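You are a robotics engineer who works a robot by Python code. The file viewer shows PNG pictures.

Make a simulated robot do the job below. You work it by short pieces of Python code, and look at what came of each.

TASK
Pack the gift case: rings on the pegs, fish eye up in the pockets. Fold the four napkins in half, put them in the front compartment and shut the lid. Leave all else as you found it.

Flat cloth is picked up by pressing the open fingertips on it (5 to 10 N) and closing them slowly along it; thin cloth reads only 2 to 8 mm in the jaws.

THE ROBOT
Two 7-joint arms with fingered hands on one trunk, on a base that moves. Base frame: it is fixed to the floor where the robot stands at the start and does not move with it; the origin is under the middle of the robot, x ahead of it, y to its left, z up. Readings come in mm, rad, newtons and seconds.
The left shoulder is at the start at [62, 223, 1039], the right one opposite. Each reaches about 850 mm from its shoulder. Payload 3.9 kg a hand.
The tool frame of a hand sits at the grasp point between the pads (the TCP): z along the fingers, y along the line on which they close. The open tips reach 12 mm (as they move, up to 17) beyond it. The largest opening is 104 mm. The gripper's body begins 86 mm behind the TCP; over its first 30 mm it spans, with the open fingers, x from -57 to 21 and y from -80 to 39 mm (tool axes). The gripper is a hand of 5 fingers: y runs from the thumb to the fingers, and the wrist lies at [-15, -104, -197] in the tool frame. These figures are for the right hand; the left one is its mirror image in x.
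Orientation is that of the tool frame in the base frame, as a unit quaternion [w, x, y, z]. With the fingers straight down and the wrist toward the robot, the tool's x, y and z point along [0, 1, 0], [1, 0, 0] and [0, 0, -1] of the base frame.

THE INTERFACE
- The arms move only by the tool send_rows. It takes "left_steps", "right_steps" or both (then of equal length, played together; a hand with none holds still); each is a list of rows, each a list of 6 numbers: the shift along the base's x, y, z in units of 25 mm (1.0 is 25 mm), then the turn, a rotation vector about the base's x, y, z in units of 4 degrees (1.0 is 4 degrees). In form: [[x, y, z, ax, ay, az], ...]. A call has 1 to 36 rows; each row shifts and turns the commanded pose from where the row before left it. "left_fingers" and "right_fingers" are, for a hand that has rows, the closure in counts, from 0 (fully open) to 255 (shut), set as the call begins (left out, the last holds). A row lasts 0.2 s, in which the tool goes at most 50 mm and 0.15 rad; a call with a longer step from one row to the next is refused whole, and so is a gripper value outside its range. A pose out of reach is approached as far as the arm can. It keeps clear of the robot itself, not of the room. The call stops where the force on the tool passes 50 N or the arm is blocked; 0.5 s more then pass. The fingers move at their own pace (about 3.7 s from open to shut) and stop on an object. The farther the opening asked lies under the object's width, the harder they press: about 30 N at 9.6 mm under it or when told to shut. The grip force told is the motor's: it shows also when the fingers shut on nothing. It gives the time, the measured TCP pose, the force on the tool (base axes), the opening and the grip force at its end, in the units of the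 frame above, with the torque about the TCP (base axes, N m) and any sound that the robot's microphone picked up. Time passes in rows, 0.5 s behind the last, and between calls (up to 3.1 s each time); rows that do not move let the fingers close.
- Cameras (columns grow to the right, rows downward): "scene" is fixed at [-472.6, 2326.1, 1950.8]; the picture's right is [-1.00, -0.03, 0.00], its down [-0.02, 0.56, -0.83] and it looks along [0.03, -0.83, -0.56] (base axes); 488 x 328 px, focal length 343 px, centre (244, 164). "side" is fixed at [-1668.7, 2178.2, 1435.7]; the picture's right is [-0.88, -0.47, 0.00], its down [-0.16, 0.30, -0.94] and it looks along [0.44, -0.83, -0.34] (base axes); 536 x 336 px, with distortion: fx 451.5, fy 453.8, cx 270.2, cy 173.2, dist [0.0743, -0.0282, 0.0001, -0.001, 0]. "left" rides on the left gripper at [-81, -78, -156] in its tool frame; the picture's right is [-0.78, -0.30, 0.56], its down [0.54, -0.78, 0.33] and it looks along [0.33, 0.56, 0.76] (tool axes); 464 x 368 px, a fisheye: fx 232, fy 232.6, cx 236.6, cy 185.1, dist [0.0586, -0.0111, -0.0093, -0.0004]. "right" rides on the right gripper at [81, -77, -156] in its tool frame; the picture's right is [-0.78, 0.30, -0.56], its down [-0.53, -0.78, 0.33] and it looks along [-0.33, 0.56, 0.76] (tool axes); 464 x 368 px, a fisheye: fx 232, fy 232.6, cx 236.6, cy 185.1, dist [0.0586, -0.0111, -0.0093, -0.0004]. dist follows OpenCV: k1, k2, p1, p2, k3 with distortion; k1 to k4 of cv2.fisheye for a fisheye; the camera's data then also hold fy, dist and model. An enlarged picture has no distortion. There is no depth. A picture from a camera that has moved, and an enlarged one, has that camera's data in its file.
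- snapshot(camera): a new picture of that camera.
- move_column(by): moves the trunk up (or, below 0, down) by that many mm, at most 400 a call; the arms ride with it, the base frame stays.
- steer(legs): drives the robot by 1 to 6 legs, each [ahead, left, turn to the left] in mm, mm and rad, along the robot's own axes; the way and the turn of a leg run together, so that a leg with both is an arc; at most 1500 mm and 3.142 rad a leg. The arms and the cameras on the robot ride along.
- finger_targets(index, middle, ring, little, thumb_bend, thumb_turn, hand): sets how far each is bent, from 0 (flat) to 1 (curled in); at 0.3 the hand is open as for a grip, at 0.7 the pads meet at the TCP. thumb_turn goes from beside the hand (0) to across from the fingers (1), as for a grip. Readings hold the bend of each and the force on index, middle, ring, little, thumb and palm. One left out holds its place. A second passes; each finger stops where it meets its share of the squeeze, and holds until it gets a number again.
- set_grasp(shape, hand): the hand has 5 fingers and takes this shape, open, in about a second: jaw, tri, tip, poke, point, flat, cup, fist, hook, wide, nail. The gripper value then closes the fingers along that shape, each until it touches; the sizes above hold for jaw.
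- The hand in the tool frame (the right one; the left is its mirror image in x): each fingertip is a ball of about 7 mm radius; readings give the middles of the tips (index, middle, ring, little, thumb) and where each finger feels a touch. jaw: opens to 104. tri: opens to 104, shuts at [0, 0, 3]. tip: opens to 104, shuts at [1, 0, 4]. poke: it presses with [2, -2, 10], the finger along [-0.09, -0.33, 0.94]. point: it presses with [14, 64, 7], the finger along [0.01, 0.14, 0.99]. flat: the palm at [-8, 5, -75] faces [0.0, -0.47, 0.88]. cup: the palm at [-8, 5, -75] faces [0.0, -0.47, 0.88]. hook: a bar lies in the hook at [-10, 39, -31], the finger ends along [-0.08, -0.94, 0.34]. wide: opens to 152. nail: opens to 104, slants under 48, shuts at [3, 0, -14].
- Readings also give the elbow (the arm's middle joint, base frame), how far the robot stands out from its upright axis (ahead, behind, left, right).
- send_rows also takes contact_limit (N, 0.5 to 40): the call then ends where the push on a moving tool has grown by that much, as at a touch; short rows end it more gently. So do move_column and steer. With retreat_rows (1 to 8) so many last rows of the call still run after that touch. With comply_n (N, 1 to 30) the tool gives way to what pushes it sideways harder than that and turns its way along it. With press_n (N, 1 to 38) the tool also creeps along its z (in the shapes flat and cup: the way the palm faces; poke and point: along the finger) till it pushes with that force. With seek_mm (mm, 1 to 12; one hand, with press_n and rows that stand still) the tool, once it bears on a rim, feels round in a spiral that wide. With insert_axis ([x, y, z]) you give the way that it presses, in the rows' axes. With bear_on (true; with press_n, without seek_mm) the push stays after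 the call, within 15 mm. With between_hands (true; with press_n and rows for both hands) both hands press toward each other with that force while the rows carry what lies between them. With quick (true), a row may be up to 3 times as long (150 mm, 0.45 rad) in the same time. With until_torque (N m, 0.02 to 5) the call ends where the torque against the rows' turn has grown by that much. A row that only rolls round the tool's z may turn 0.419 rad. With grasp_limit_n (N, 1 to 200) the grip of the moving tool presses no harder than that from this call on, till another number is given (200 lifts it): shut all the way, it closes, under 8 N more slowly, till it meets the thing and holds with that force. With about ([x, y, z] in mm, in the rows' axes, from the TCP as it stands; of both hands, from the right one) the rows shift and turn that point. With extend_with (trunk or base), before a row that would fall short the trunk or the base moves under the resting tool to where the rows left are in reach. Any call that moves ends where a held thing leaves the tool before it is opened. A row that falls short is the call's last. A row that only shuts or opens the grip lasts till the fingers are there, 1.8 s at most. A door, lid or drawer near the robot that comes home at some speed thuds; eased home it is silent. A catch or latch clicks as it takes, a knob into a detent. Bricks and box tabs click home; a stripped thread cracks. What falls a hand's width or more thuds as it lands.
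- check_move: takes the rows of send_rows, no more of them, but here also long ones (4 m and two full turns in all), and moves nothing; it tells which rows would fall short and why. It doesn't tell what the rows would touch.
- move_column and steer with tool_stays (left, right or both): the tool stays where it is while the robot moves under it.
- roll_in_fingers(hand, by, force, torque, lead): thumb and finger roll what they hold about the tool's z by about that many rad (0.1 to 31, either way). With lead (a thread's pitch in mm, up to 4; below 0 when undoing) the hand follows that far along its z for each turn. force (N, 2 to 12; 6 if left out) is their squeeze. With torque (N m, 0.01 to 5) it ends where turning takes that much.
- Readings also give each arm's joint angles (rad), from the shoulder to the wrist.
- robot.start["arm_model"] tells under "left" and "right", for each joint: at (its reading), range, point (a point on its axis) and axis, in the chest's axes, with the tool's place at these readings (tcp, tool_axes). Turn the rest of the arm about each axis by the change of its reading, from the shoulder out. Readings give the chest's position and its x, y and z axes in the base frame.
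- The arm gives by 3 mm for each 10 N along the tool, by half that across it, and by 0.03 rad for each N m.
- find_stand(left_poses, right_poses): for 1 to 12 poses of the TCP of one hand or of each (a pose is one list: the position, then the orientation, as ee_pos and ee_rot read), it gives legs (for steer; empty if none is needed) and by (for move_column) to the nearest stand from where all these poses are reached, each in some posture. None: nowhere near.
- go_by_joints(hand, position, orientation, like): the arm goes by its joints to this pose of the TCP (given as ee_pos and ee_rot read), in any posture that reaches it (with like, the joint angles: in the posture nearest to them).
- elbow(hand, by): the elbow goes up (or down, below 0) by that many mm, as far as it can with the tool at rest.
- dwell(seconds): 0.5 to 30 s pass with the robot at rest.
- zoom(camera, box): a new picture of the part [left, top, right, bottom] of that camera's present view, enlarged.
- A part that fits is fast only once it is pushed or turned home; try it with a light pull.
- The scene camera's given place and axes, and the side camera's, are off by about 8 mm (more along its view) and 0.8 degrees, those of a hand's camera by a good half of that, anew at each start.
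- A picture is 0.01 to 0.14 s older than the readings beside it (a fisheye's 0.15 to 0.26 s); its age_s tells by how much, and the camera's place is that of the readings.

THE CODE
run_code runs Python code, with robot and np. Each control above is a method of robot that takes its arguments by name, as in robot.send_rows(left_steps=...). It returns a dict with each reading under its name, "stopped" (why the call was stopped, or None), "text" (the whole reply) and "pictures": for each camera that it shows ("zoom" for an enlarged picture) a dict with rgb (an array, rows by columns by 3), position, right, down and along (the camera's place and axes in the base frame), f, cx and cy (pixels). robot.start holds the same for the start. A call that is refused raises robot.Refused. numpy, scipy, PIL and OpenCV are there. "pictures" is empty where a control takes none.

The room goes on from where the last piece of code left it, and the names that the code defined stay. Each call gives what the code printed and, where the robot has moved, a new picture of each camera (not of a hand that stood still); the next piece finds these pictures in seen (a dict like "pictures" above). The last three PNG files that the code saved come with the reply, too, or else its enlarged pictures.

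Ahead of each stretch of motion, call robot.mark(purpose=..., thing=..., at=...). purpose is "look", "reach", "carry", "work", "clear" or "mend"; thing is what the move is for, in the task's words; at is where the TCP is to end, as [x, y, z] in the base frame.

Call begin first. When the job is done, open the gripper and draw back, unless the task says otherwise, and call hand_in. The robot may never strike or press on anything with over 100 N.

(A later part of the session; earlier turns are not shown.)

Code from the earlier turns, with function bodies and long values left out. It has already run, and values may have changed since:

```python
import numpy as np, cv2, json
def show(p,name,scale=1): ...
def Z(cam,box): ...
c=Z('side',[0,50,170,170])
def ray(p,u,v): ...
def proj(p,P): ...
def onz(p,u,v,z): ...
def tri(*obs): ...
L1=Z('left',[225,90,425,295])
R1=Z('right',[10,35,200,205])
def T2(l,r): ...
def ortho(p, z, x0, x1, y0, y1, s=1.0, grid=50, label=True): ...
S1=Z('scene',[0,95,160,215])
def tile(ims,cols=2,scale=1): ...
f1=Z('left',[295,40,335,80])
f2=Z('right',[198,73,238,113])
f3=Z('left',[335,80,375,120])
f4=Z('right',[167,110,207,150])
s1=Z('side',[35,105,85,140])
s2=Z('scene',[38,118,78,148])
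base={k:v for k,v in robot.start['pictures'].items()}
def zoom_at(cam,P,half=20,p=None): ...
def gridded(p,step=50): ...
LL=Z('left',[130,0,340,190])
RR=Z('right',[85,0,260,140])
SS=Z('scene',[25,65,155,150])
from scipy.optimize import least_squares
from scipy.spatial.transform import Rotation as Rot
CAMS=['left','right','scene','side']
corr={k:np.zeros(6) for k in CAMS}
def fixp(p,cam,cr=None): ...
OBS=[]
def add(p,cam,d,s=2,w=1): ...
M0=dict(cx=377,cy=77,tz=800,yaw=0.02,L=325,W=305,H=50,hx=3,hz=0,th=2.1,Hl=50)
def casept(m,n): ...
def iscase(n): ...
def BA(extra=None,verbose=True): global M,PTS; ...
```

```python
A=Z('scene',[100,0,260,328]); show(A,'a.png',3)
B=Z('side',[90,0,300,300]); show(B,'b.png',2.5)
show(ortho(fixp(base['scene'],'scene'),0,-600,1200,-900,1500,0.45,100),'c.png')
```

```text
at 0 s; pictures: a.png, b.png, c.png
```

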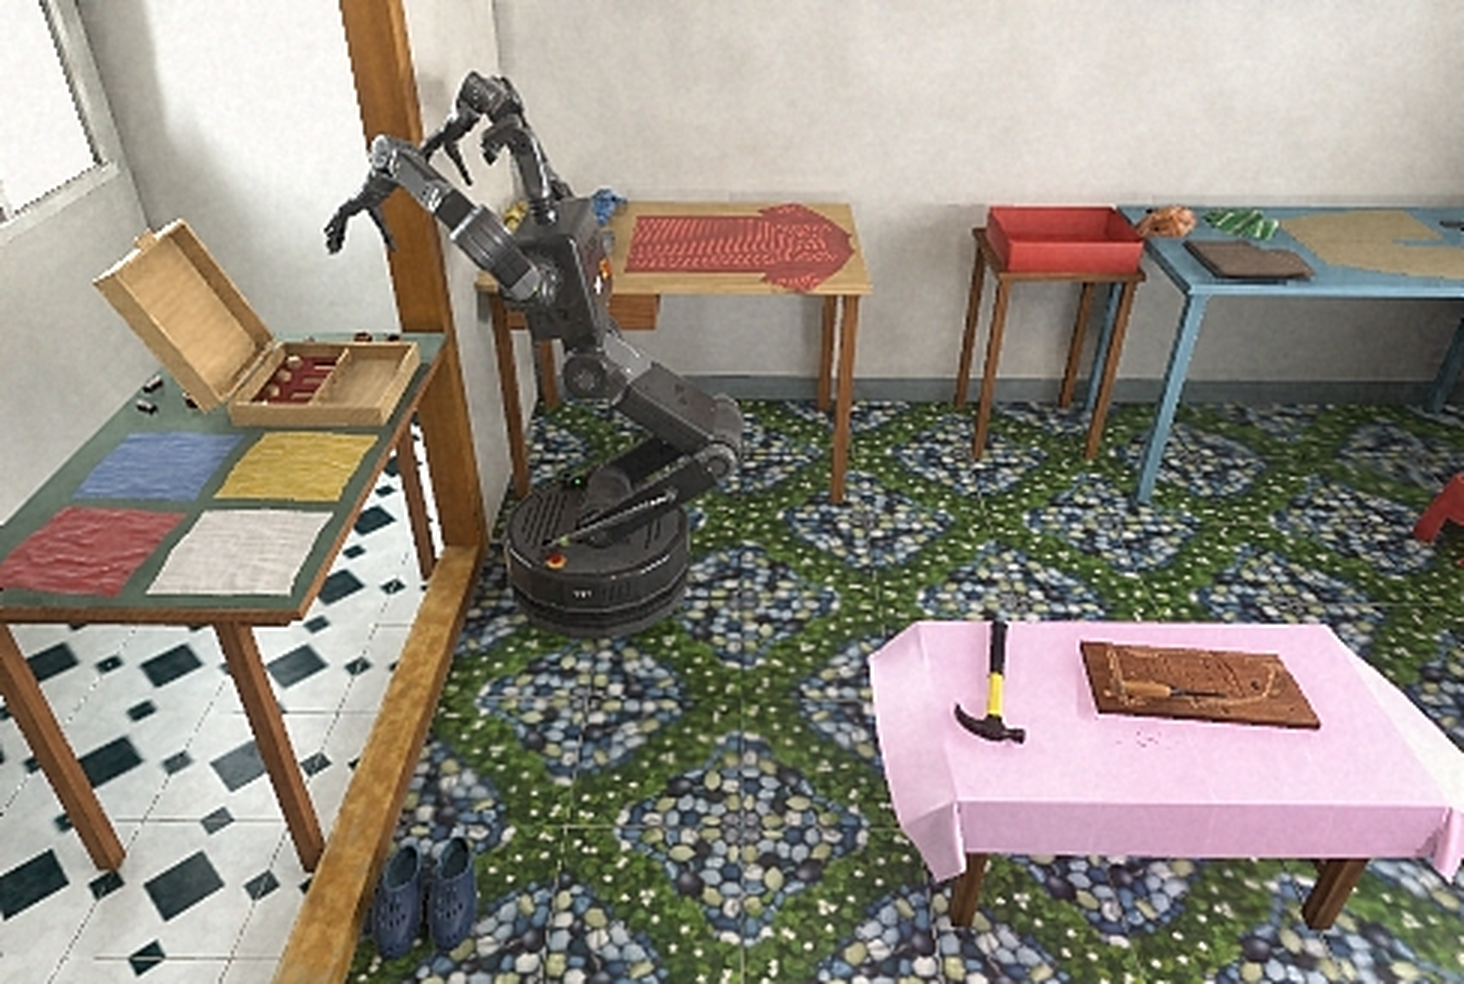

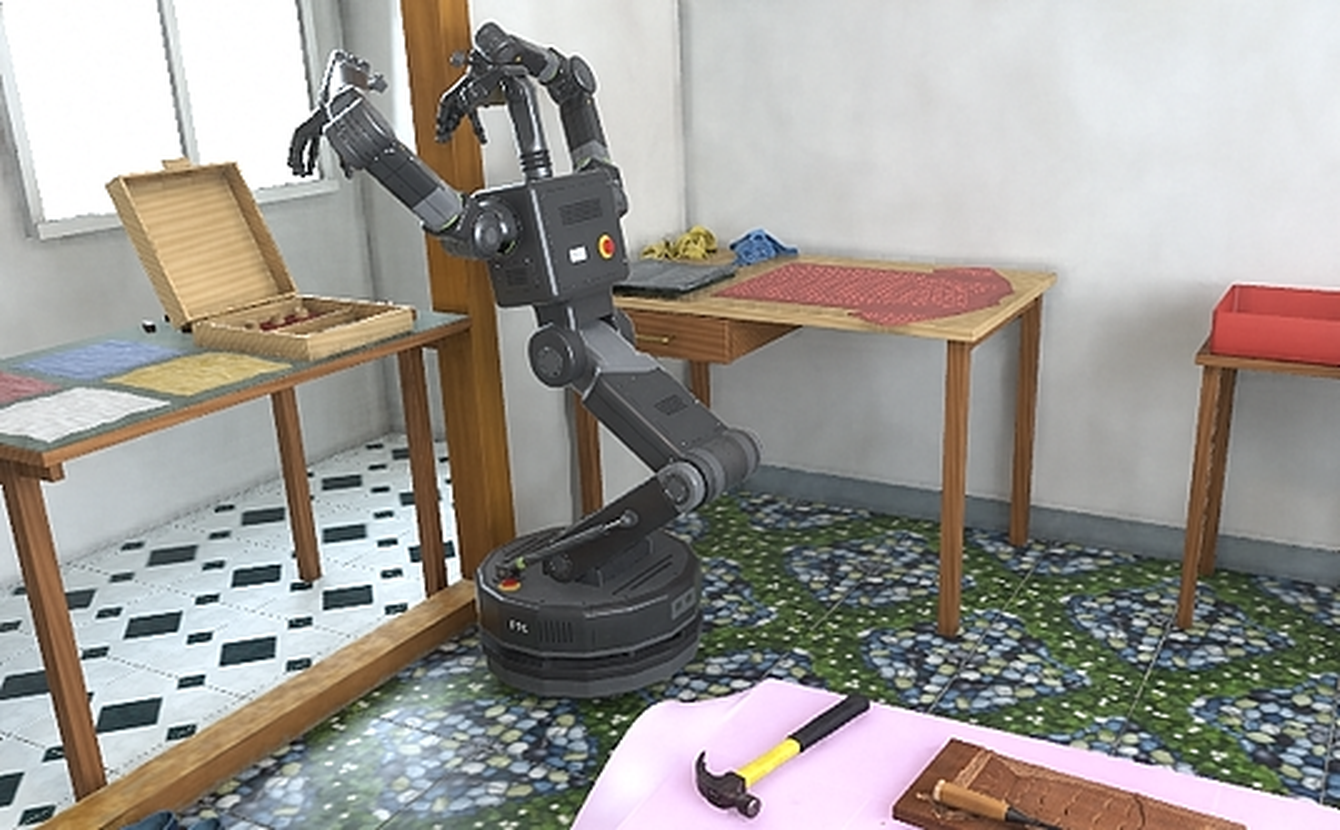

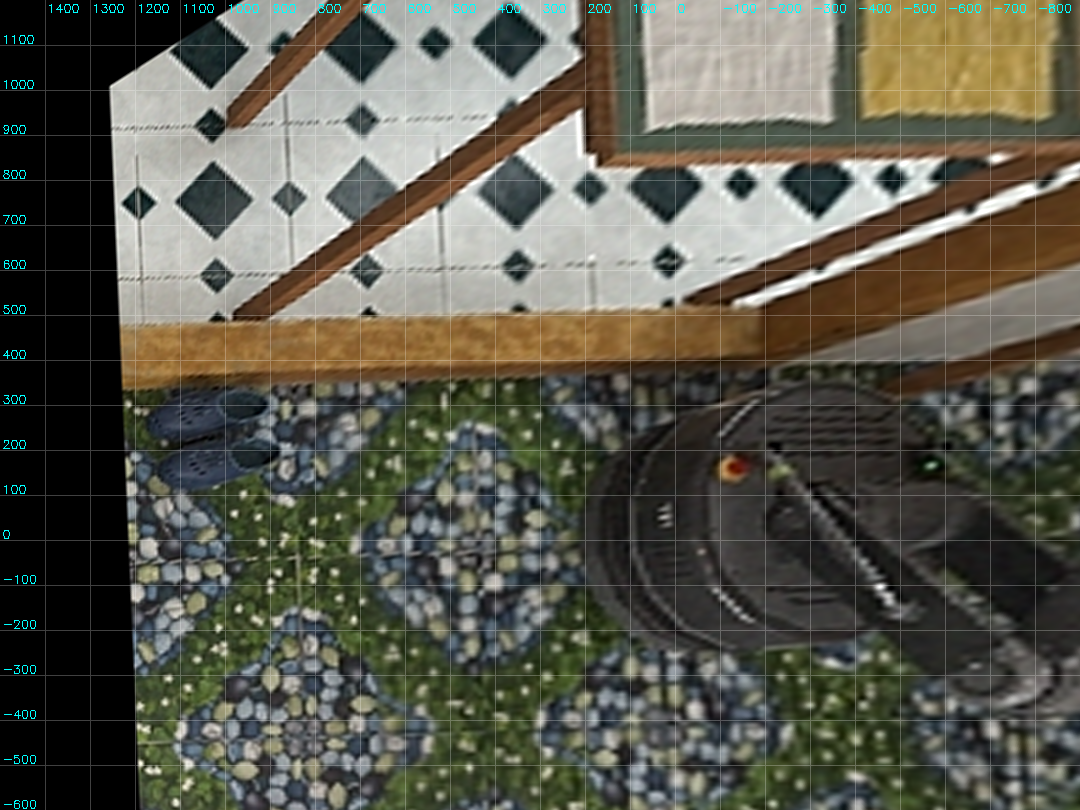

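```python
R0=np.array([[0,1,0],[1,0,0],[0,0,-1.]])  # columns: tool x,y,z
def RZ(a): return Rot.from_euler('z',a,degrees=True).as_matrix()
def RX(a): return Rot.from_euler('x',a,degrees=True).as_matrix()
def RY(a): return Rot.from_euler('y',a,degrees=True).as_matrix()
def q2R(q): return Rot.from_quat([q[1],q[2],q[3],q[0]]).as_matrix()
def R2q(R): x,y,z,w=Rot.from_matrix(R).as_quat(); return [float(w),float(x),float(y),float(z)]
def pose(p,R): return [float(v) for v in p]+R2q(R)
sc=fixp(s2,'scene')
print('fish3',onz(sc,115.5,174,799),'tail',onz(sc,168,192,799)); print('fish4 eye',onz(sc,181.5,87,799),'tail',onz(sc,145,117,799))
print('ring3 top left edge',onz(sc,277,150,809),'bottom front',onz(sc,310,198,782))
for nm,kw in [('L fish4 down',dict(left_poses=[pose([990,250,795],R0)])),
 ('L fish4 yaw-90',dict(left_poses=[pose([990,250,795],RZ(-90)@R0)])),
 ('L fish4 yaw-45',dict(left_poses=[pose([990,250,795],RZ(-45)@R0)])),
 ('L ring3 side',dict(left_poses=[pose([850,300,800],RX(-30)@RZ(-90)@R0)])),
 ('R fishF',dict(right_poses=[pose([915,0,795],R0)])),
 ('L fishF',dict(left_poses=[pose([915,0,795],R0)])),
 ('R ringB,peg',dict(right_poses=[pose([474,7,800],RZ(30)@R0),pose([672,135,820],RZ(45)@R0)])),
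 ('L ringB,peg',dict(left_poses=[pose([474,7,800],RZ(-30)@R0),pose([672,135,820],RZ(-45)@R0)]))]:
    r=robot.find_stand(**kw); print(nm,r['text'] if r else r)
```

```text
fish3 [951.6 342.5 799. ] tail [907.9 363.  799. ]
fish4 eye [968.1 228.3 799. ] tail [971.  269.2 799. ]
ring3 top left edge [855.  325.1 809. ] bottom front [836.4 337.1 782. ]
L fish4 down legs: [[75.0, 225.0, 0.0], [0.0, 0.0, -1.047]]
by: -100.0
L fish4 yaw-90 legs: None
by: None
L fish4 yaw-45 legs: None
by: None
L ring3 side legs: [[75.0, 450.0, 0.0], [0.0, 0.0, -1.047]]
by: -100.0
R fishF legs: [[75.0, 0.0, 0.0], [0.0, 0.0, 1.047]]
by: -100.0
L fishF legs: [[75.0, 0.0, 0.0], [0.0, 0.0, -1.047]]
by: -100.0
R ringB,peg legs: [[75.0, 75.0, 0.0]]
by: 0.0
L ringB,peg legs: []
by: -100.0
at 0 s; pictures: scene, side
```

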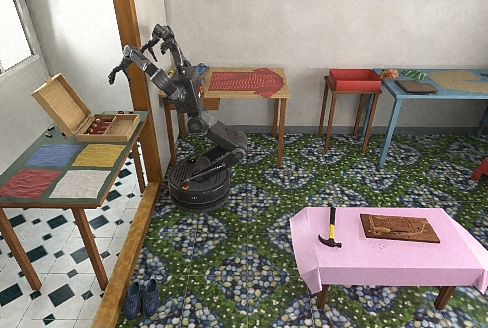

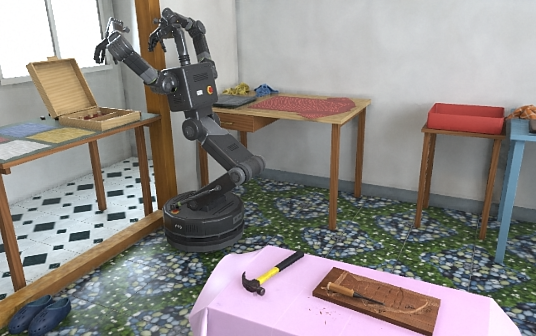

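```python
AM=robot.start['arm_model']
ST=dict(robot.start)
def fk(hand,q):
    m=AM[hand]; R=np.eye(3); t=np.zeros(3); pts=[];axs=[]
    for i in range(7):
        p=np.array(m['point'][i]); a=np.array(m['axis'][i]); a=a/np.linalg.norm(a)
        pts.append(R@p+t); axs.append(R@a)
        Ri=Rot.from_rotvec(a*(q[i]-m['at'][i])).as_matrix()
        t=R@(p-Ri@p)+t; R=R@Ri
    return R@np.array(m['tcp'])+t, R@np.array(m['tool_axes']).T, np.array(pts), np.array(axs)
def chest(st=None):
    st=st or ST
    return np.array(st['chest position']),np.array(st['chest axes']).T
def ik(hand,P,R,q0,ch,it=80,margin=0.03):
    c,Rc=ch; P=Rc.T@(np.asarray(P,float)-c); R=Rc.T@R
    q=np.array(q0,float); rg=np.array(AM[hand]['range'])+[margin,-margin]
    for k in range(it):
        p,Rt,pts,axs=fk(hand,q)
        e=np.r_[(P-p),Rot.from_matrix(R@Rt.T).as_rotvec()*200]
        if np.linalg.norm(e)<.5: break
        J=np.vstack([np.cross(axs,p-pts).T,axs.T*200])
        for _ in range(3):
            dq=J.T@np.linalg.solve(J@J.T+100*np.eye(6),e)
            blk=((q<=rg[:,0]+1e-6)&(dq<0))|((q>=rg[:,1]-1e-6)&(dq>0))
            if not blk.any(): break
            J[:,blk]=0
        dq*=min(1,.25/np.abs(dq).max()); q=np.clip(q+dq,rg[:,0],rg[:,1])
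    return q,np.linalg.norm(e),pts@Rc.T+c
c0,Rc0=chest()
p,Rt,pts,_=fk('left',ST['left_joint angles']); print(Rc0@p+c0,ST['left_ee_pos'],pts@Rc0.T+c0)
qq=np.array(ST['left_joint angles'])
for e in [0.035,0.2,.4,1,2,2.51]:
    qq[3]=e; pts=fk('left',qq)[2]; print(e,np.linalg.norm(pts[5]-pts[1]))
def cur(hand): return np.array(ST[hand+'_ee_pos'],float),q2R(ST[hand+'_ee_rot'])
def rows_from(poses,p0,Ra):
    out=[]
    for p,R in poses:
        out.append([float(v) for v in np.r_[(p-p0)/25,np.degrees(Rot.from_matrix(R@Ra.T).as_rotvec())/4]]); p0,Ra=p,R
    return out
def chk(hand,way):
    p0,Ra=cur(hand)
    r=robot.check_move(**{hand+'_steps':rows_from([(np.array(p,float),R) for p,R in way],p0,Ra)})
    return r['text']
for y in (-45,-20,0,30):
    Rr=RZ(y)@R0
    print(y,chk('left',[([474,7,900],Rr),([474,7,802],Rr),([474,7,900],Rr),([672,135,900],Rr),([672,135,820],Rr)]))
```

```text
[ 389.8  265.8 1148.2] [390.2, 267.1, 1147.1] [[  62.   153.6 1039.5]
 [  62.   223.1 1039.5]
 [  60.7  300.8 1099.6]
 [  72.4  474.2 1250.6]
 [ 144.3  420.1 1291.5]
 [ 285.6  280.9 1345.6]
 [ 318.6  280.8 1301.6]]
0.035 630.555847653531
0.2 630.8051462308836
0.4 625.3657650596597
1 572.1497874638039
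2 374.6434720364385
2.51 234.91676497928543
-45 left hand would fall short: row 2, 3, 4, 5 (row 2: joint 1, 2 at its end (1 is at the shoulder); short by 74.0 mm and 0.0 rad; another posture of the arm reaches the last pose; with extend_with the robot looks for a place from which the rows are in reach)
left fingertips at the last pose, as now bent (base frame): [[708.0, 89.0, 818.0], [721.0, 100.0, 817.0], [734.0, 111.0, 821.0], [742.0, 124.0, 840.0], [630.0, 176.0, 819.0]]
-20 left hand would fall short: row 1, 2, 3, 4, 5 (row 1: joint 2 at its end (1 is at the shoulder); short by 45.0 mm and 0.035 rad; another posture of the arm reaches the last pose; with extend_with the robot looks for a place from which the rows are in reach)
left fingertips at the last pose, as now bent (base frame): [[724.0, 108.0, 818.0], [731.0, 124.0, 817.0], [738.0, 140.0, 821.0], [740.0, 155.0, 840.0], [616.0, 154.0, 819.0]]
0 left hand would fall short: row 1, 2, 3, 4, 5 (row 1: joint 2 at its end (1 is at the shoulder); short by 90.0 mm and 0.0 rad; another posture of the arm reaches the last pose; with extend_with the robot looks for a place from which the rows are in reach)
left fingertips at the last pose, as now bent (base frame): [[730.0, 128.0, 818.0], [731.0, 145.0, 817.0], [732.0, 162.0, 821.0], [729.0, 177.0, 840.0], [613.0, 134.0, 819.0]]
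30 left hand would fall short: row 1, 2, 3, 4, 5 (row 1: joint 2 at its end (1 is at the shoulder); short by 138.0 mm and 0.192 rad; another posture of the arm reaches the last pose; with extend_with the robot looks for a place from which the rows are in reach)
left fingertips at the last pose, as now bent (base frame): [[725.0, 158.0, 818.0], [717.0, 173.0, 817.0], [710.0, 188.0, 821.0], [700.0, 200.0, 840.0], [621.0, 104.0, 819.0]]
at 0 s; pictures: scene, side
```

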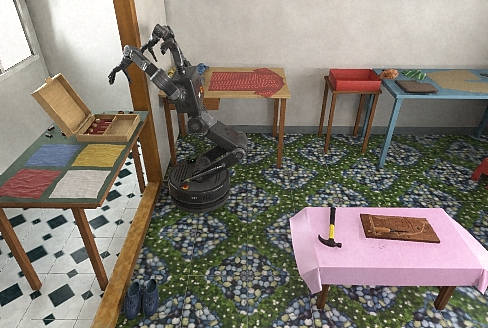

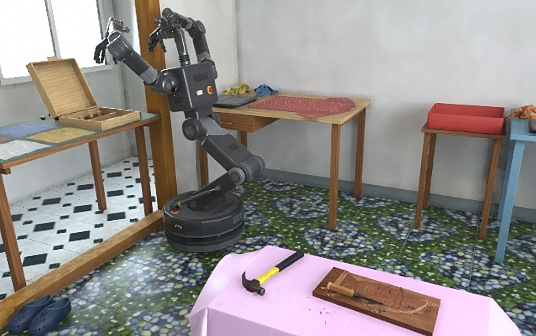

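```python
for x in (740,780,820,860,900,940):
    r=robot.find_stand(left_poses=[pose([x,223,795],R0)]); print(x,r['text'].replace('\n',' '))
for x in (780,820,860,900):
    print(x,chk('right',[([x,-223,795],R0)]).split('\n')[0])
for z in (400,600,1000,1300):
  for x in (780,860):
    print(x,z,chk('right',[([x,-223,z],R0)]).split('\n')[0])
```

```text
740 legs: [[75.0, 0.0, 0.0]] by: 0.0
780 legs: [[75.0, 0.0, 0.0]] by: -100.0
820 legs: [[75.0, 0.0, 0.0], [0.0, 0.0, -0.262]] by: -100.0
860 legs: [[75.0, 0.0, 0.0], [0.0, 0.0, -0.524]] by: -100.0
900 legs: [[75.0, 75.0, 0.0], [0.0, 0.0, -0.524]] by: -100.0
940 legs: [[75.0, 150.0, 0.0], [0.0, 0.0, -1.047]] by: -100.0
780 every row is in reach
820 right hand would fall short: row 1 (row 1: joint 7 at its end (1 is at the shoulder); short by 30.0 mm and 0.0 rad; the last pose is in reach with the trunk moved by -50.0 mm; with extend_with the robot looks for a place from which the rows are in reach)
860 right hand would fall short: row 1 (row 1: joint 7 at its end (1 is at the shoulder); short by 78.0 mm and 0.0 rad; the last pose is in reach with the trunk moved by -150.0 mm; with extend_with the robot looks for a place from which the rows are in reach)
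900 right hand would fall short: row 1 (row 1: joint 7 at its end (1 is at the shoulder); short by 126.0 mm and 0.0 rad; no clear posture reaches the last pose from here; it does with the base 100.0 mm ahead and 0.0 to the left and the trunk moved by -150.0; with extend_with the robot looks for a place from which the rows are in reach)
780 400 right hand would fall short: row 1 (row 1: the arm is stretched; short by 141.0 mm and 0.0 rad; the last pose is in reach with the trunk moved by -150.0 mm; with extend_with the robot looks for a place from which the rows are in reach)
860 400 right hand would fall short: row 1 (row 1: the arm is stretched; short by 216.0 mm and 0.0 rad; no clear posture reaches the last pose from here; it does with the base 100.0 mm ahead and 0.0 to the left and the trunk moved by -150.0; with extend_with the robot looks for a place from which the rows are in reach)
780 600 right hand would fall short: row 1 (row 1: joint 7 at its end (1 is at the shoulder); short by 33.0 mm and 0.0 rad; the last pose is in reach with the trunk moved by -100.0 mm; with extend_with the robot looks for a place from which the rows are in reach)
860 600 right hand would fall short: row 1 (row 1: joint 7 at its end (1 is at the shoulder); short by 121.0 mm and 0.0 rad; the last pose is in reach with the trunk moved by -150.0 mm; with extend_with the robot looks for a place from which the rows are in reach)
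780 1000 right hand would fall short: row 1 (row 1: joint 7 at its end (1 is at the shoulder); short by 4.0 mm and 0.0 rad; the last pose is in reach with the trunk moved by -50.0 mm; with extend_with the robot looks for a place from which the rows are in reach)
860 1000 right hand would fall short: row 1 (row 1: joint 7 at its end (1 is at the shoulder); short by 100.0 mm and 0.0 rad; no clear posture reaches the last pose from here; it does with the base 200.0 mm ahead and 0.0 to the left; with extend_with the robot looks for a place from which the rows are in reach)
780 1300 right hand would fall short: row 1 (row 1: joint 7 at its end (1 is at the shoulder); short by 161.0 mm and 0.0 rad; no clear posture reaches the last pose from here; it does with the base 200.0 mm ahead and 0.0 to the left and the trunk moved by 150.0; with extend_with the robot looks for a place from which the rows are in reach)
860 1300 right hand would fall short: row 1 (row 1: joint 7 at its end (1 is at the shoulder); short by 236.0 mm and 0.0 rad; no clear posture reaches the last pose from here; it does with the base 300.0 mm ahead and 0.0 to the left and the trunk moved by 150.0; with extend_with the robot looks for a place from which the rows are in reach)
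at 0 s; pictures: scene, side
```

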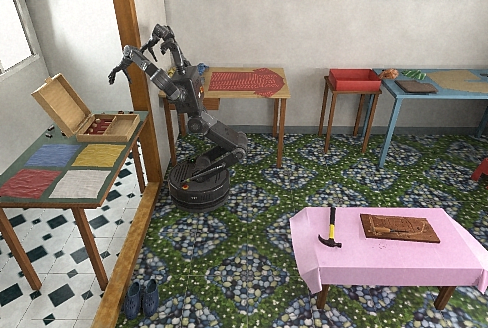

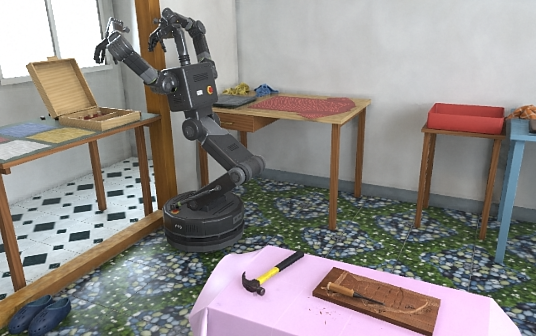

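```python
np.set_printoptions(precision=2,suppress=True,linewidth=160)
def stand(x,y,yaw,by=0):
    # rough trunk model until measured
    pit=10.5+max(-by,0)*0.13-min(max(by,0)*0.05,10.5); cx=23+max(-by,0)*0.62-max(by,0)*.1
    return RZ(yaw)@np.array([cx,0,1046+by])+[x,y,0], RZ(yaw)@RY(pit)
rng=np.random.default_rng(0)
def allik(hand,P,R,ch,n=40):
    rg=np.array(AM[hand]['range']); out=[]
    for i in range(n):
        q,e,pts=ik(hand,P,R,rng.uniform(rg[:,0],rg[:,1])*.8,ch)
        if e<1: out.append((min((q-rg[:,0]).min(),(rg[:,1]-q).min()),q,pts))
    return sorted(out,key=lambda t:-t[0])
for nm,P,R in [('near',[474,-223,800],R0),('far',[720,-223,800],R0),('yaw90',[560,-150,810],RZ(90)@R0),('yaw45',[600,-150,810],RZ(45)@R0)]:
    print(nm)
    for m,q,pts in allik('right',P,R,stand(0,0,0))[:9]: print('  %.2f'%m,q,pts[3].round())
```

```text
near
code11:28: RuntimeWarning: divide by zero encountered in scalar divide
  dq*=min(1,.25/np.abs(dq).max()); q=np.clip(q+dq,rg[:,0],rg[:,1])
  0.27 [ 2.14  1.01 -2.18  2.24  0.87 -1.06  1.47] [ 241. -493. 1098.]
  0.27 [ 1.29  1.06 -1.19  2.24  0.8  -1.4   1.14] [ 222. -501.  967.]
  0.27 [ 1.19  1.04 -1.08  2.24  0.78 -1.44  1.1 ] [ 220. -498.  951.]
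  0.27 [ 1.11  1.01 -0.98  2.24 -2.38  1.48 -2.08] [ 219. -493.  936.]
  0.27 [ 2.13  1.01 -2.17  2.24  0.87 -1.07  1.46] [ 240. -494. 1097.]
  0.27 [ 0.9   0.91 -0.71  2.24  0.7  -1.6   0.93] [ 213. -474.  888.]
  0.27 [ 0.76  0.77 -0.5   2.24  0.61 -1.71  0.79] [ 208. -444.  844.]
  0.23 [-0.7   2.33  0.56  2.24  0.85 -0.84  1.7 ] [ 253. -454. 1175.]
  0.23 [ 0.69  0.66 -0.4   2.24  0.55 -1.77  0.69] [ 206. -420.  818.]
far
  0.96 [ 1.69  0.56 -1.59  1.12  1.14 -0.97  0.7 ] [ 349. -381. 1020.]
  0.85 [ 1.75  0.56 -1.72  1.12  1.22 -0.91  0.73] [ 351. -380. 1036.]
  0.84 [ 1.44  0.51 -1.09  1.12  0.85 -1.17  0.55] [ 345. -369.  957.]
  0.82 [ 1.77  0.55 -1.75  1.12  1.23 -0.9   0.73] [ 351. -380. 1039.]
  0.58 [ 1.88  0.52 -1.98  1.12  1.38 -0.79  0.77] [ 353. -372. 1069.]
  0.58 [ 1.16  0.18 -0.25  1.12  0.25 -1.41  0.15] [ 341. -277.  875.]
  0.57 [ 1.16  0.17 -0.24  1.12  0.24 -1.41  0.14] [ 341. -275.  874.]
  0.57 [ 1.16  0.17 -0.23  1.12  0.23 -1.41  0.13] [ 341. -273.  874.]
  0.56 [ 1.89  0.52 -2.    1.12 -1.75  0.78 -2.37] [ 354. -371. 1071.]
yaw90
  0.88 [ 1.73  0.71 -1.63  1.36 -1.02  1.13  2.08] [ 324. -422. 1030.]
  0.84 [ 1.68  0.71 -1.55  1.36 -1.08  1.16  2.1 ] [ 323. -422. 1020.]
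  0.79 [ 1.6   0.7  -1.42  1.36 -1.16  1.22  2.13] [ 322. -421. 1002.]
  0.77 [ 1.59  0.7  -1.4   1.36  1.97 -1.23 -1.01] [ 322. -421.  998.]
  0.61 [ 1.39  0.65 -1.06  1.36  1.75 -1.4  -0.96] [ 319. -408.  951.]
  0.60 [ 1.39  0.65 -1.05  1.36  1.74 -1.4  -0.96] [ 319. -407.  950.]
  0.58 [ 1.36  0.63 -1.    1.36  1.71 -1.43 -0.95] [ 319. -404.  943.]
  0.50 [ 1.29  0.59 -0.87  1.36  1.63 -1.5  -0.95] [ 319. -394.  926.]
  0.39 [ 1.21  0.52 -0.7   1.36  1.5  -1.61 -0.95] [ 318. -376.  901.]
yaw45
  0.95 [ 1.46  0.74 -1.23  1.56  1.36 -1.06 -0.01] [ 308. -431.  972.]
  0.86 [ 1.36  0.7  -1.07  1.56  1.28 -1.15 -0.04] [ 307. -422.  946.]
  0.78 [ 1.27  0.66 -0.93  1.56  1.22 -1.23 -0.07] [ 306. -412.  925.]
  0.67 [ 1.17  0.59 -0.76  1.56  1.12 -1.33 -0.12] [ 304. -394.  897.]
  0.63 [ 1.13  0.55 -0.68  1.56  1.08 -1.38 -0.14] [ 304. -385.  886.]
  0.49 [ 2.02  0.7  -2.07  1.56  1.8  -0.6  -0.02] [ 317. -422. 1098.]
  0.29 [ 0.96  0.19 -0.17  1.56  0.67 -1.71 -0.42] [ 301. -281.  822.]
  0.16 [ 1.    0.33 -0.35  1.56 -2.31  1.6   2.84] [ 302. -324.  838.]
  0.11 [ 1.02  0.4  -0.43  1.56 -2.24  1.55  2.89] [ 302. -343.  849.]
at 0 s; pictures: none, as the robot has not moved
```

```python
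tz=M['tz']
o1=ortho(fixp(f1,'left'),tz+17,860,980,-60,60,3.8,20); o2=ortho(fixp(f2,'right'),tz+17,860,980,-60,60,3.8,20)
o3=ortho(fixp(f3,'left'),tz+17,630,750,-50,70,3.8,20); o4=ortho(fixp(f4,'right'),tz+17,630,750,-50,70,3.8,20)
show(tile([o1,o2,o3,o4]),'a.png')
show(ortho(fixp(L1,'left'),tz+18,360,760,-60,420,2.2,20),'b.png')
show(ortho(fixp(RR,'right'),tz+18,360,760,-60,420,2.2,20),'c.png')
```

```text
at 0 s; pictures: a.png, b.png, c.png
```

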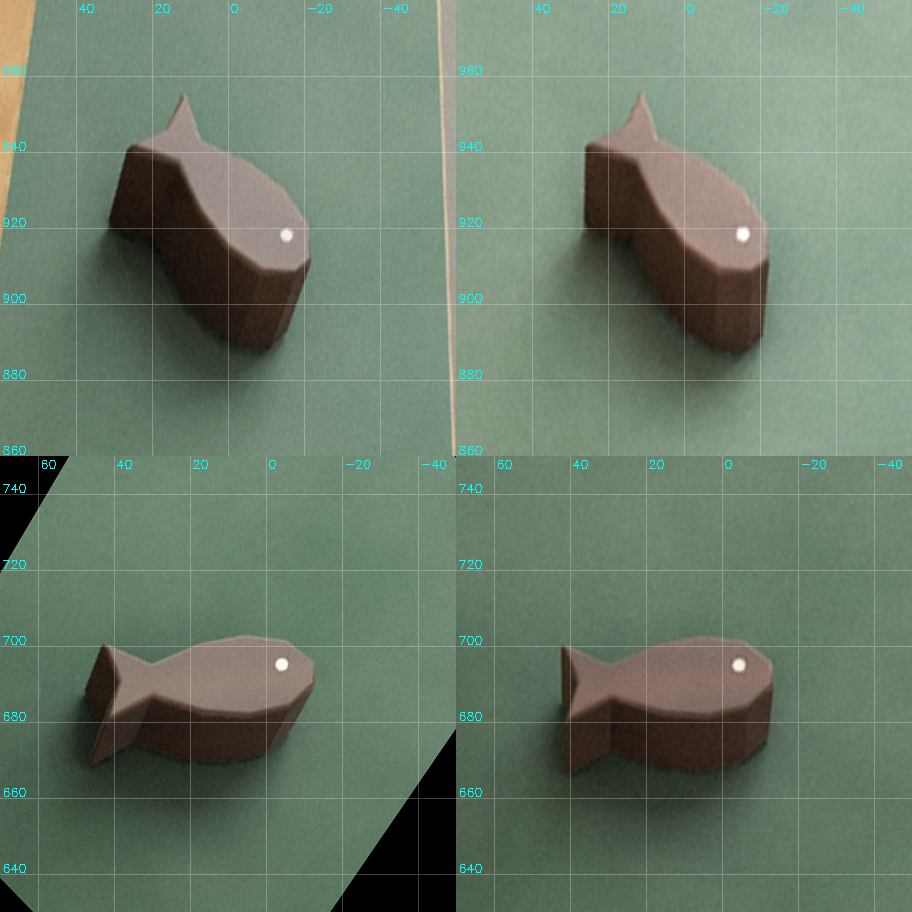

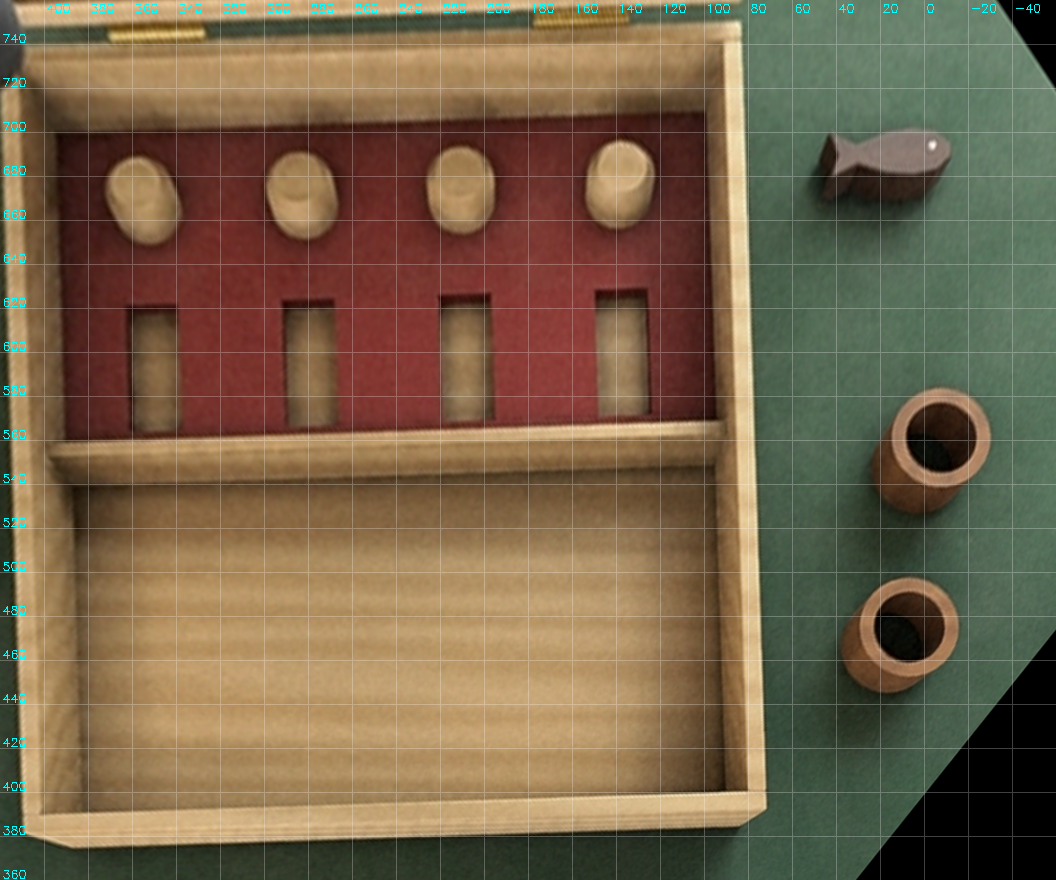

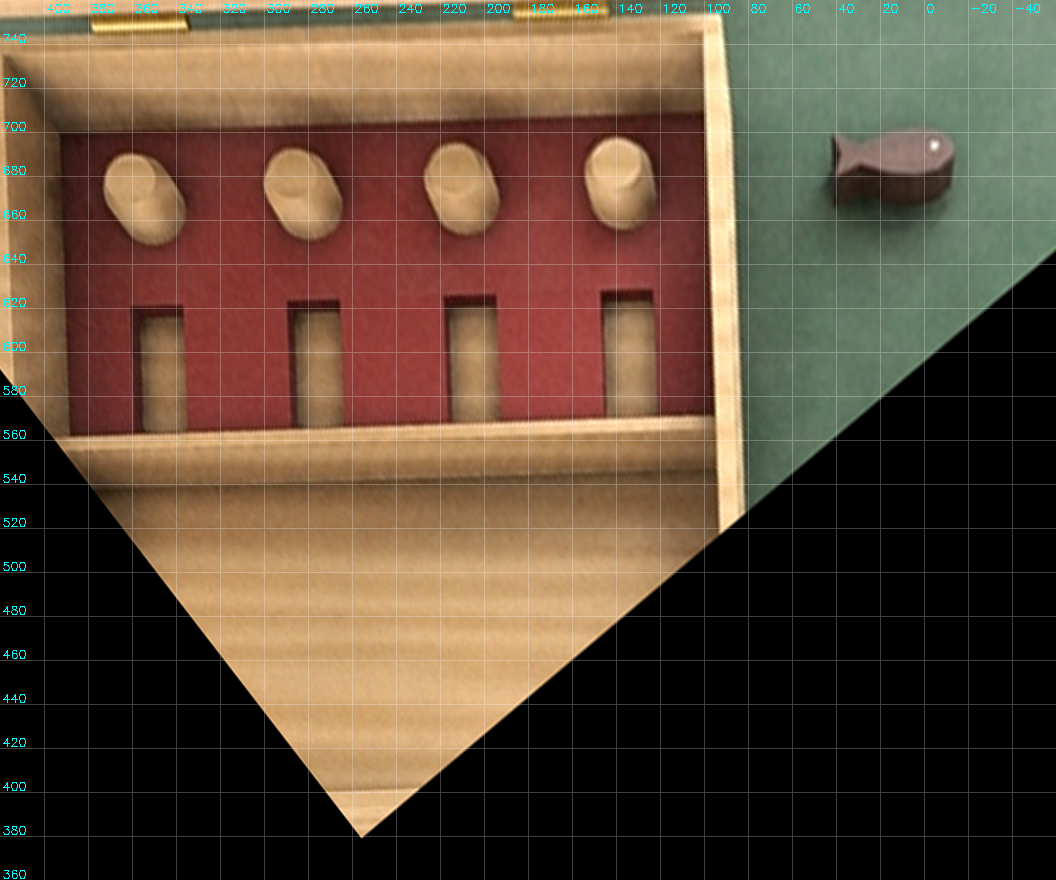

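```python
pr=Z('right',[120,60,464,300]); show(pr,'a.png',2)
pl=Z('left',[380,90,464,260]); show(pl,'b.png',2)
ch=stand(40,450,0)
for nm,P,R in [('way',[500,60,960],RZ(-10)@R0),('ringB',[474,7,803],RZ(-10)@R0),('ringA',[555,-4,803],RZ(0)@R0),('peg4',[672,138,822],RZ(20)@R0),('peg1',[665,354,822],RZ(20)@R0),('pock4',[597,136,815],RZ(92)@R0),('fishN',[692,12,796],R0)]:
    print(nm)
    for m,q,pts in [s for s in allik('right',P,R,ch,30) if s[1][5]<0][:4]: print('  %.2f'%m,q,pts[3].round(),pts[5].round(),pts[6].round())
```

```text
way
  0.44 [ 2.29  1.45 -1.73  2.08  1.34 -1.41  0.8 ] [ 154.  -97. 1066.] [ 395.   63. 1157.] [ 427.   58. 1113.]
  0.44 [-0.69  1.7   1.24  2.08  1.35 -1.39  0.8 ] [ 152.  -97. 1072.] [ 394.   63. 1157.] [ 427.   58. 1113.]
  0.44 [-0.38  1.72  0.89  2.08  1.38 -1.34  0.81] [ 147.  -96. 1086.] [ 395.   63. 1157.] [ 427.   58. 1113.]
  0.44 [ 1.44  1.41 -0.81  2.08  1.28 -1.53  0.77] [ 169.  -95. 1031.] [ 394.   63. 1157.] [ 427.   58. 1113.]
ringB
  0.40 [-0.42  1.38  0.59  2.11  1.02 -1.11  0.69] [ 86. -98. 986.] [ 369.   10. 1000.] [401.   5. 956.]
  0.40 [ 0.84  1.7  -0.87  2.11  1.07 -0.86  0.86] [  95. -101. 1069.] [ 368.   10. 1000.] [401.   5. 956.]
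  0.40 [ 0.1   2.01 -0.38  2.11  1.02 -0.53  1.16] [ 132.  -74. 1169.] [ 368.   10. 1000.] [401.   5. 956.]
  0.40 [-0.36  1.35  0.54  2.11  1.02 -1.13  0.67] [ 86. -96. 978.] [ 368.   10. 1000.] [401.   5. 956.]
ringA
  0.73 [ 1.23  1.44 -1.12  1.78  1.25 -0.92  0.41] [ 158.  -97. 1017.] [ 451.  -19. 1000.] [484. -19. 956.]
  0.73 [ 0.79  1.38 -0.6   1.78  1.2  -1.01  0.37] [157. -94. 989.] [ 451.  -19. 1000.] [484. -19. 956.]
  0.73 [ 0.56  1.26 -0.26  1.78  1.12 -1.14  0.31] [159. -84. 948.] [ 451.  -19. 1000.] [484. -19. 956.]
  0.73 [ 0.52  1.19 -0.16  1.78  1.08 -1.21  0.27] [162. -77. 928.] [ 451.  -19. 1000.] [484. -19. 956.]
peg4
  0.95 [ 1.45  0.95 -1.18  1.46  1.3  -1.05  0.13] [302. -29. 985.] [ 579.   88. 1019.] [610. 100. 975.]
  0.87 [ 1.33  0.91 -0.98  1.46  1.22 -1.14  0.1 ] [303. -22. 961.] [ 579.   88. 1019.] [610.  99. 975.]
  0.80 [ 1.25  0.87 -0.84  1.46  1.16 -1.2   0.07] [304. -14. 944.] [ 579.   88. 1019.] [610.  99. 975.]
  0.80 [ 1.25  0.87 -0.83  1.46  1.16 -1.21  0.07] [304. -14. 942.] [ 579.   88. 1019.] [610.  99. 975.]
peg1
  0.65 [ 1.32  0.47 -0.99  1.56  0.83 -1.36  0.52] [378.  91. 924.] [ 572.  304. 1019.] [603. 315. 975.]
  0.65 [ 1.32  0.47 -0.98  1.56  0.83 -1.36  0.52] [378.  92. 923.] [ 572.  304. 1019.] [603. 315. 975.]
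  0.64 [ 1.31  0.47 -0.96  1.56  0.82 -1.37  0.51] [378.  94. 920.] [ 572.  304. 1019.] [603. 315. 975.]
  0.62 [ 1.29  0.45 -0.92  1.56  0.8  -1.39  0.49] [377.  98. 914.] [ 572.  304. 1019.] [603. 315. 975.]
pock4
  0.53 [ 1.58  0.91 -1.35  1.16  2.07 -1.47 -1.39] [ 317.  -20. 1006.] [ 616.   32. 1012.] [615.  65. 968.]
  0.53 [ 1.58  0.9  -1.35  1.16  2.07 -1.48 -1.39] [ 317.  -20. 1005.] [ 616.   32. 1012.] [615.  65. 968.]
  0.47 [ 1.47  0.88 -1.16  1.16  1.96 -1.54 -1.36] [318. -16. 985.] [ 616.   32. 1012.] [615.  65. 968.]
  0.45 [ 1.46  0.88 -1.12  1.16  1.94 -1.55 -1.35] [318. -15. 982.] [ 615.   32. 1012.] [614.  65. 968.]
fishN
  1.02 [ 1.64  1.02 -1.54  1.22  1.38 -0.86  0.27] [ 288.  -44. 1019.] [588.  -3. 993.] [621.  -3. 949.]
  0.91 [ 1.25  0.94 -0.86  1.23  1.1  -1.09  0.17] [288. -30. 952.] [587.  -3. 993.] [621.  -3. 949.]
  0.76 [ 1.09  0.81 -0.49  1.22  0.9  -1.24  0.06] [296.  -5. 910.] [588.  -3. 993.] [621.  -3. 949.]
  0.74 [ 1.82  1.01 -1.83  1.22  1.5  -0.76  0.28] [ 292.  -42. 1046.] [587.  -3. 993.] [621.  -3. 949.]
at 0 s; pictures: a.png, b.png
```

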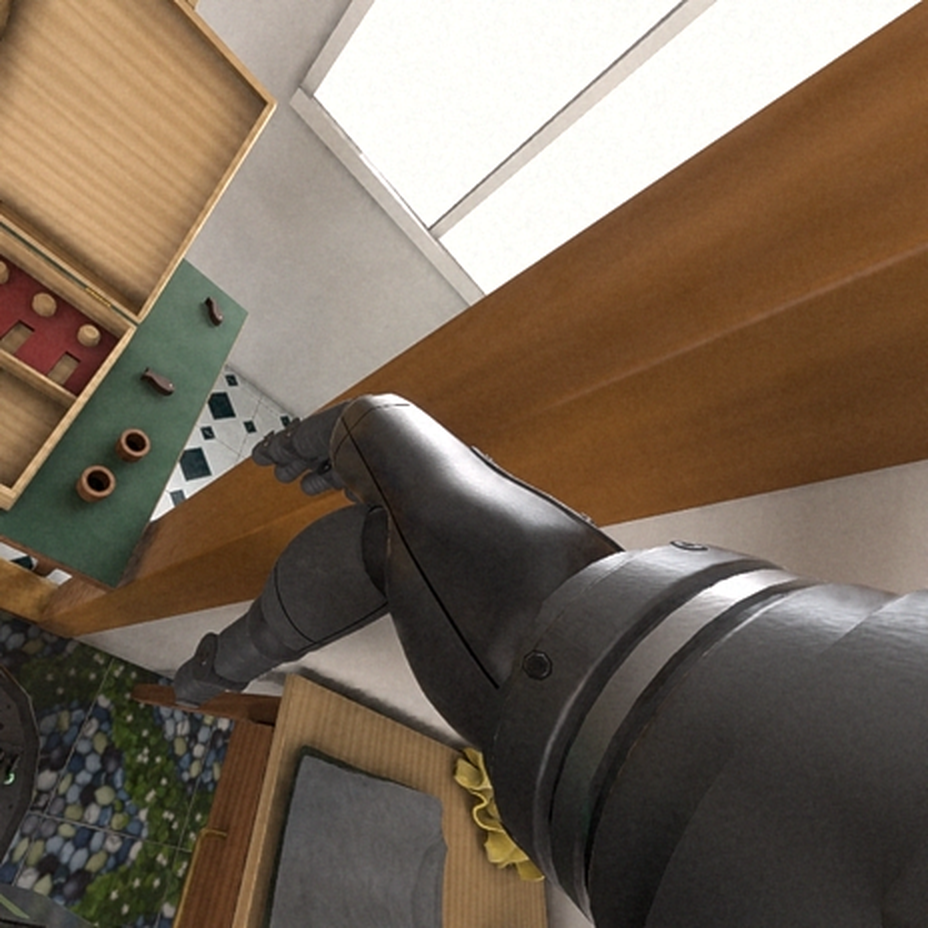

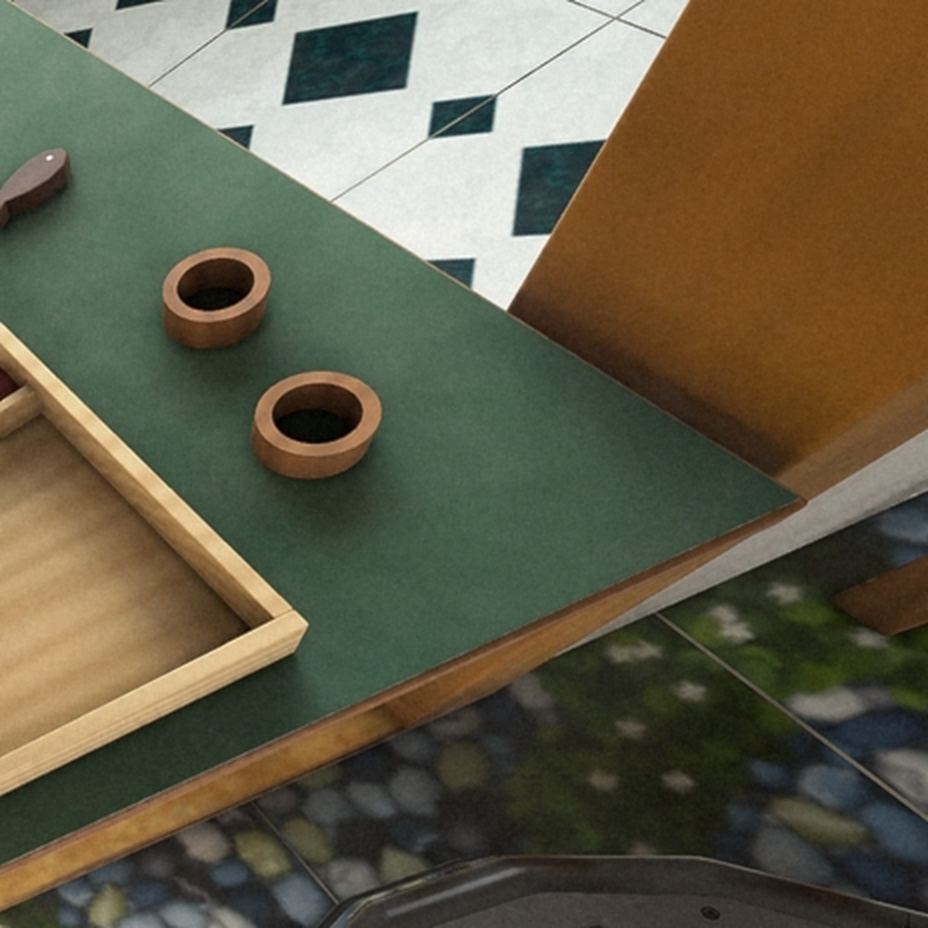

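```python
def vert(*obs):
    A_=[];b_=[]
    for p,cam,u,v in obs:
        o,d=ray(fixp(p,cam),u,v); n=np.array([-d[1],d[0]]);n/=np.linalg.norm(n);A_.append(n);b_.append(n@o[:2])
    x=np.linalg.lstsq(np.array(A_),np.array(b_),rcond=None)[0]; return x,np.array(A_)@x-b_
print('far edge',vert((pr,'right',460,1),(pr,'right',240,150),(pl,'left',345,0),(pl,'left',254,155),(A,'scene',114,0),(A,'scene',133.3,110)))
print('near edge',vert((pr,'right',462,121.5),(pr,'right',300,192),(pl,'left',395,232),(pl,'left',462,189)))
for yb in (380,420):
  ch=stand(40,yb,0)
  for nm,P,R in [('way',[500,60,930],RZ(-10)@R0),('ringB',[474,7,803],RZ(-10)@R0),('ringA',[555,-4,803],RZ(0)@R0),('peg4',[672,138,822],RZ(20)@R0),('pock4',[597,136,815],RZ(92)@R0),('fishN',[692,12,796],R0)]:
    q,e,pts=ik('right',P,R,[1.7,1.0,-1.5,1.7,1.2,-1,.5],ch); print(yb,nm,round(e),q,pts[3].round(),pts[5].round())
ch=stand(40,420,0)
q1,e,_=ik('right',[500,50,930],RZ(-10)@R0,[1.9,1.1,-1.6,2,1.2,-1.2,.7],ch)
q0=np.array(ST['right_joint angles'])
for s_ in np.linspace(0,1,9):
    p,Rt,pts,_=fk('right',q0+(q1-q0)*s_); print((ch[1]@p+ch[0]).round(),(ch[1]@pts[3]+ch[0]).round(),(ch[1]@pts[5]+ch[0]).round())
print(q1)
```

```text
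far edge (array([487.52, -95.51]), array([ 0.38,  0.36, -1.99, -0.88,  6.94, -4.66]))
near edge (array([376.26, -99.78]), array([-0.35,  0.35, -0.48,  0.48]))
380 way 0 [ 1.9   1.33 -1.4   2.21  1.22 -1.47  1.05] [ 199. -157. 1056.] [ 395.   63. 1127.]
380 ringB 0 [ 1.6   1.55 -1.56  2.26  0.92 -1.09  1.06] [ 128. -171. 1035.] [ 368.   10. 1000.]
380 ringA 0 [ 1.61  1.38 -1.53  1.93  1.11 -0.95  0.7 ] [ 185. -162. 1028.] [ 451.  -19. 1000.]
380 peg4 0 [ 1.67  0.87 -1.51  1.53  1.29 -0.96  0.38] [ 328.  -82. 1021.] [ 579.   88. 1019.]
380 pock4 0 [ 1.59  0.84 -1.39  1.28  2.05 -1.36 -1.23] [ 332.  -75. 1005.] [ 616.   32. 1012.]
380 fishN 0 [ 1.63  0.97 -1.52  1.37  1.21 -0.92  0.51] [ 302. -103. 1014.] [588.  -3. 993.]
420 way 0 [ 1.89  1.42 -1.4   2.16  1.25 -1.42  0.92] [ 170. -125. 1051.] [ 395.   63. 1127.]
420 ringB 0 [ 1.59  1.63 -1.56  2.18  0.99 -1.    0.91] [ 104. -132. 1039.] [ 368.   10. 1000.]
420 ringA 0 [ 1.61  1.43 -1.53  1.85  1.2  -0.9   0.55] [ 168. -125. 1030.] [ 450.  -19. 1000.]
420 peg4 0 [ 1.67  0.93 -1.5   1.5   1.36 -0.94  0.26] [ 312.  -56. 1022.] [ 579.   88. 1019.]
420 pock4 0 [ 1.59  0.88 -1.38  1.22  2.07 -1.42 -1.32] [ 323.  -45. 1007.] [ 616.   32. 1012.]
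420 fishN 0 [ 1.62  1.01 -1.51  1.3   1.29 -0.89  0.38] [ 293.  -70. 1015.] [588.  -3. 993.]
[ 338.  376. 1193.] [ 259.   72. 1299.] [ 233.  360. 1390.]
[ 304.  436. 1189.] [ 273.   35. 1269.] [ 278.  318. 1378.]
[ 290.  470. 1249.] [ 279.    1. 1235.] [ 317.  276. 1356.]
[ 337.  458. 1331.] [ 278.  -30. 1200.] [ 351.  235. 1328.]
[ 439.  394. 1373.] [ 268.  -58. 1164.] [ 377.  194. 1293.]
[ 552.  294. 1332.] [ 251.  -82. 1131.] [ 394.  155. 1254.]
[ 616.  187. 1213.] [ 227. -101. 1100.] [ 403.  118. 1212.]
[ 598.  101. 1060.] [ 197. -116. 1075.] [ 403.   84. 1169.]
[500.  50. 930.] [ 162. -126. 1055.] [ 394.   53. 1127.]
[ 2.01  1.44 -1.53  2.14  1.26 -1.38  0.89]
at 0 s; pictures: none, as the robot has not moved
```

```python
np.set_printoptions(precision=1,suppress=True,linewidth=170)
LOG=[]
def ypr(R):
    # yaw about z, then forward pitch, then side tilt, relative to fingers-down
    a=Rot.from_matrix(R@R0.T).as_euler('ZYX',degrees=True); return np.array([a[0],-a[1],a[2]])
def O(yaw=0,pitch=0,roll=0): return RZ(yaw)@RY(-pitch)@RX(roll)@R0
def brief(r,hands=('right',)):
    s='t=%.1f stop=%s base=%s'%(r.get('t',-1),r.get('stopped'),r.get('robot x, y, heading'))
    for h in hands:
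        s+='\n  %s p=%s ypr=%s F=%s open=%s grip=%s ff=%s elbow=%s q=%s'%(h,r[h+'_ee_pos'],ypr(q2R(r[h+'_ee_rot'])),r[h+'_force'],r[h+'_opening'],r[h+'_finger_force'],r.get(h+'_finger forces'),r[h+'_elbow'],np.round(r[h+'_joint angles'],2).tolist())
    known=set(robot.start.keys())
    ex={k:v for k,v in r.items() if k not in known}
    if ex: s+='\n  extra '+str(ex)
    print(s)
def do(m,hands=('right',),quiet=False,**kw):
    r=getattr(robot,m)(**kw)
    ST.update({k:v for k,v in r.items() if k!='pictures'}); LOG.append((m,kw,{k:v for k,v in r.items() if k!='pictures'}))
    if not quiet or r.get('stopped'): brief(r,hands)
    return r
robot.mark(purpose='reach',thing='first ring',at=[555,0,900])
r=do('steer',legs=[[40,450,0]])
print(r['text'])
```

```text
t=3.4 stop=None base=[41.9, 452.4, 0.0]
  right p=[339.3, 408.4, 1192.7] ypr=[-0.1  0.1 -0.1] F=[-0.1, 0.0, 0.0] open=103.8 grip=0.0 ff=[0.0, 0.1, 0.0, 0.0, 0.0, 0.0] elbow=[259.0, 103.0, 1300.0] q=[2.76, 0.44, -1.33, 1.86, -1.13, 1.84, -1.62]
t: 3.4
left_ee_pos: [431.1, 717.3, 1146.8]
left_ee_rot: [0.001, 0.707, 0.707, -0.002]
left_force: [-0.1, 0.5, 0.2]
left_wrist_torque: [-0.06, 0.0, -0.04]
left_opening: 103.5
left_finger_force: 0.1
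left_shape: jaw
left_bend: [0.3, 0.3, 0.3, 0.3, 0.3, 0.97]
left_finger forces: [0.0, 0.0, 0.0, 0.1, 0.1, 0.0]
left_fingertips: [[-6.2, 57.4, 3.2], [10.9, 58.3, 4.0], [28.0, 59.4, -0.2], [43.3, 57.2, -18.6], [-0.3, -58.6, 2.2]]
left_joint angles: [0.204, 2.229, 0.723, 1.965, 2.053, -1.367, 0.764]
left_elbow: [114.0, 924.0, 1250.0]
right_ee_pos: [339.3, 408.4, 1192.7]
right_ee_rot: [0.001, 0.708, 0.707, 0.0]
right_force: [-0.1, 0.0, 0.0]
right_wrist_torque: [0.02, -0.03, 0.0]
right_opening: 103.8
right_finger_force: 0.0
right_shape: jaw
right_bend: [0.3, 0.3, 0.3, 0.3, 0.3, 0.97]
right_finger forces: [0.0, 0.1, 0.0, 0.0, 0.0, 0.0]
right_fingertips: [[6.8, 57.7, 2.5], [-11.4, 58.8, 3.1], [-27.2, 58.7, -0.1], [-42.7, 56.4, -19.2], [0.0, -58.8, 2.6]]
right_joint angles: [2.765, 0.443, -1.332, 1.859, -1.129, 1.836, -1.625]
right_elbow: [259.0, 103.0, 1300.0]
trunk travel left (down, up): [-165.0, 226.0]
robot x, y, heading: [41.9, 452.4, 0.0]
stands out: [470.0, 430.0, 560.0, 410.0]
chest position: [63.3, 451.6, 1046.1]
chest axes: [[0.9833, -0.0019, -0.1819], [0.0016, 1.0, -0.0017], [0.1819, 0.0014, 0.9833]]
at 3 s; pictures: scene, right, left, side
```

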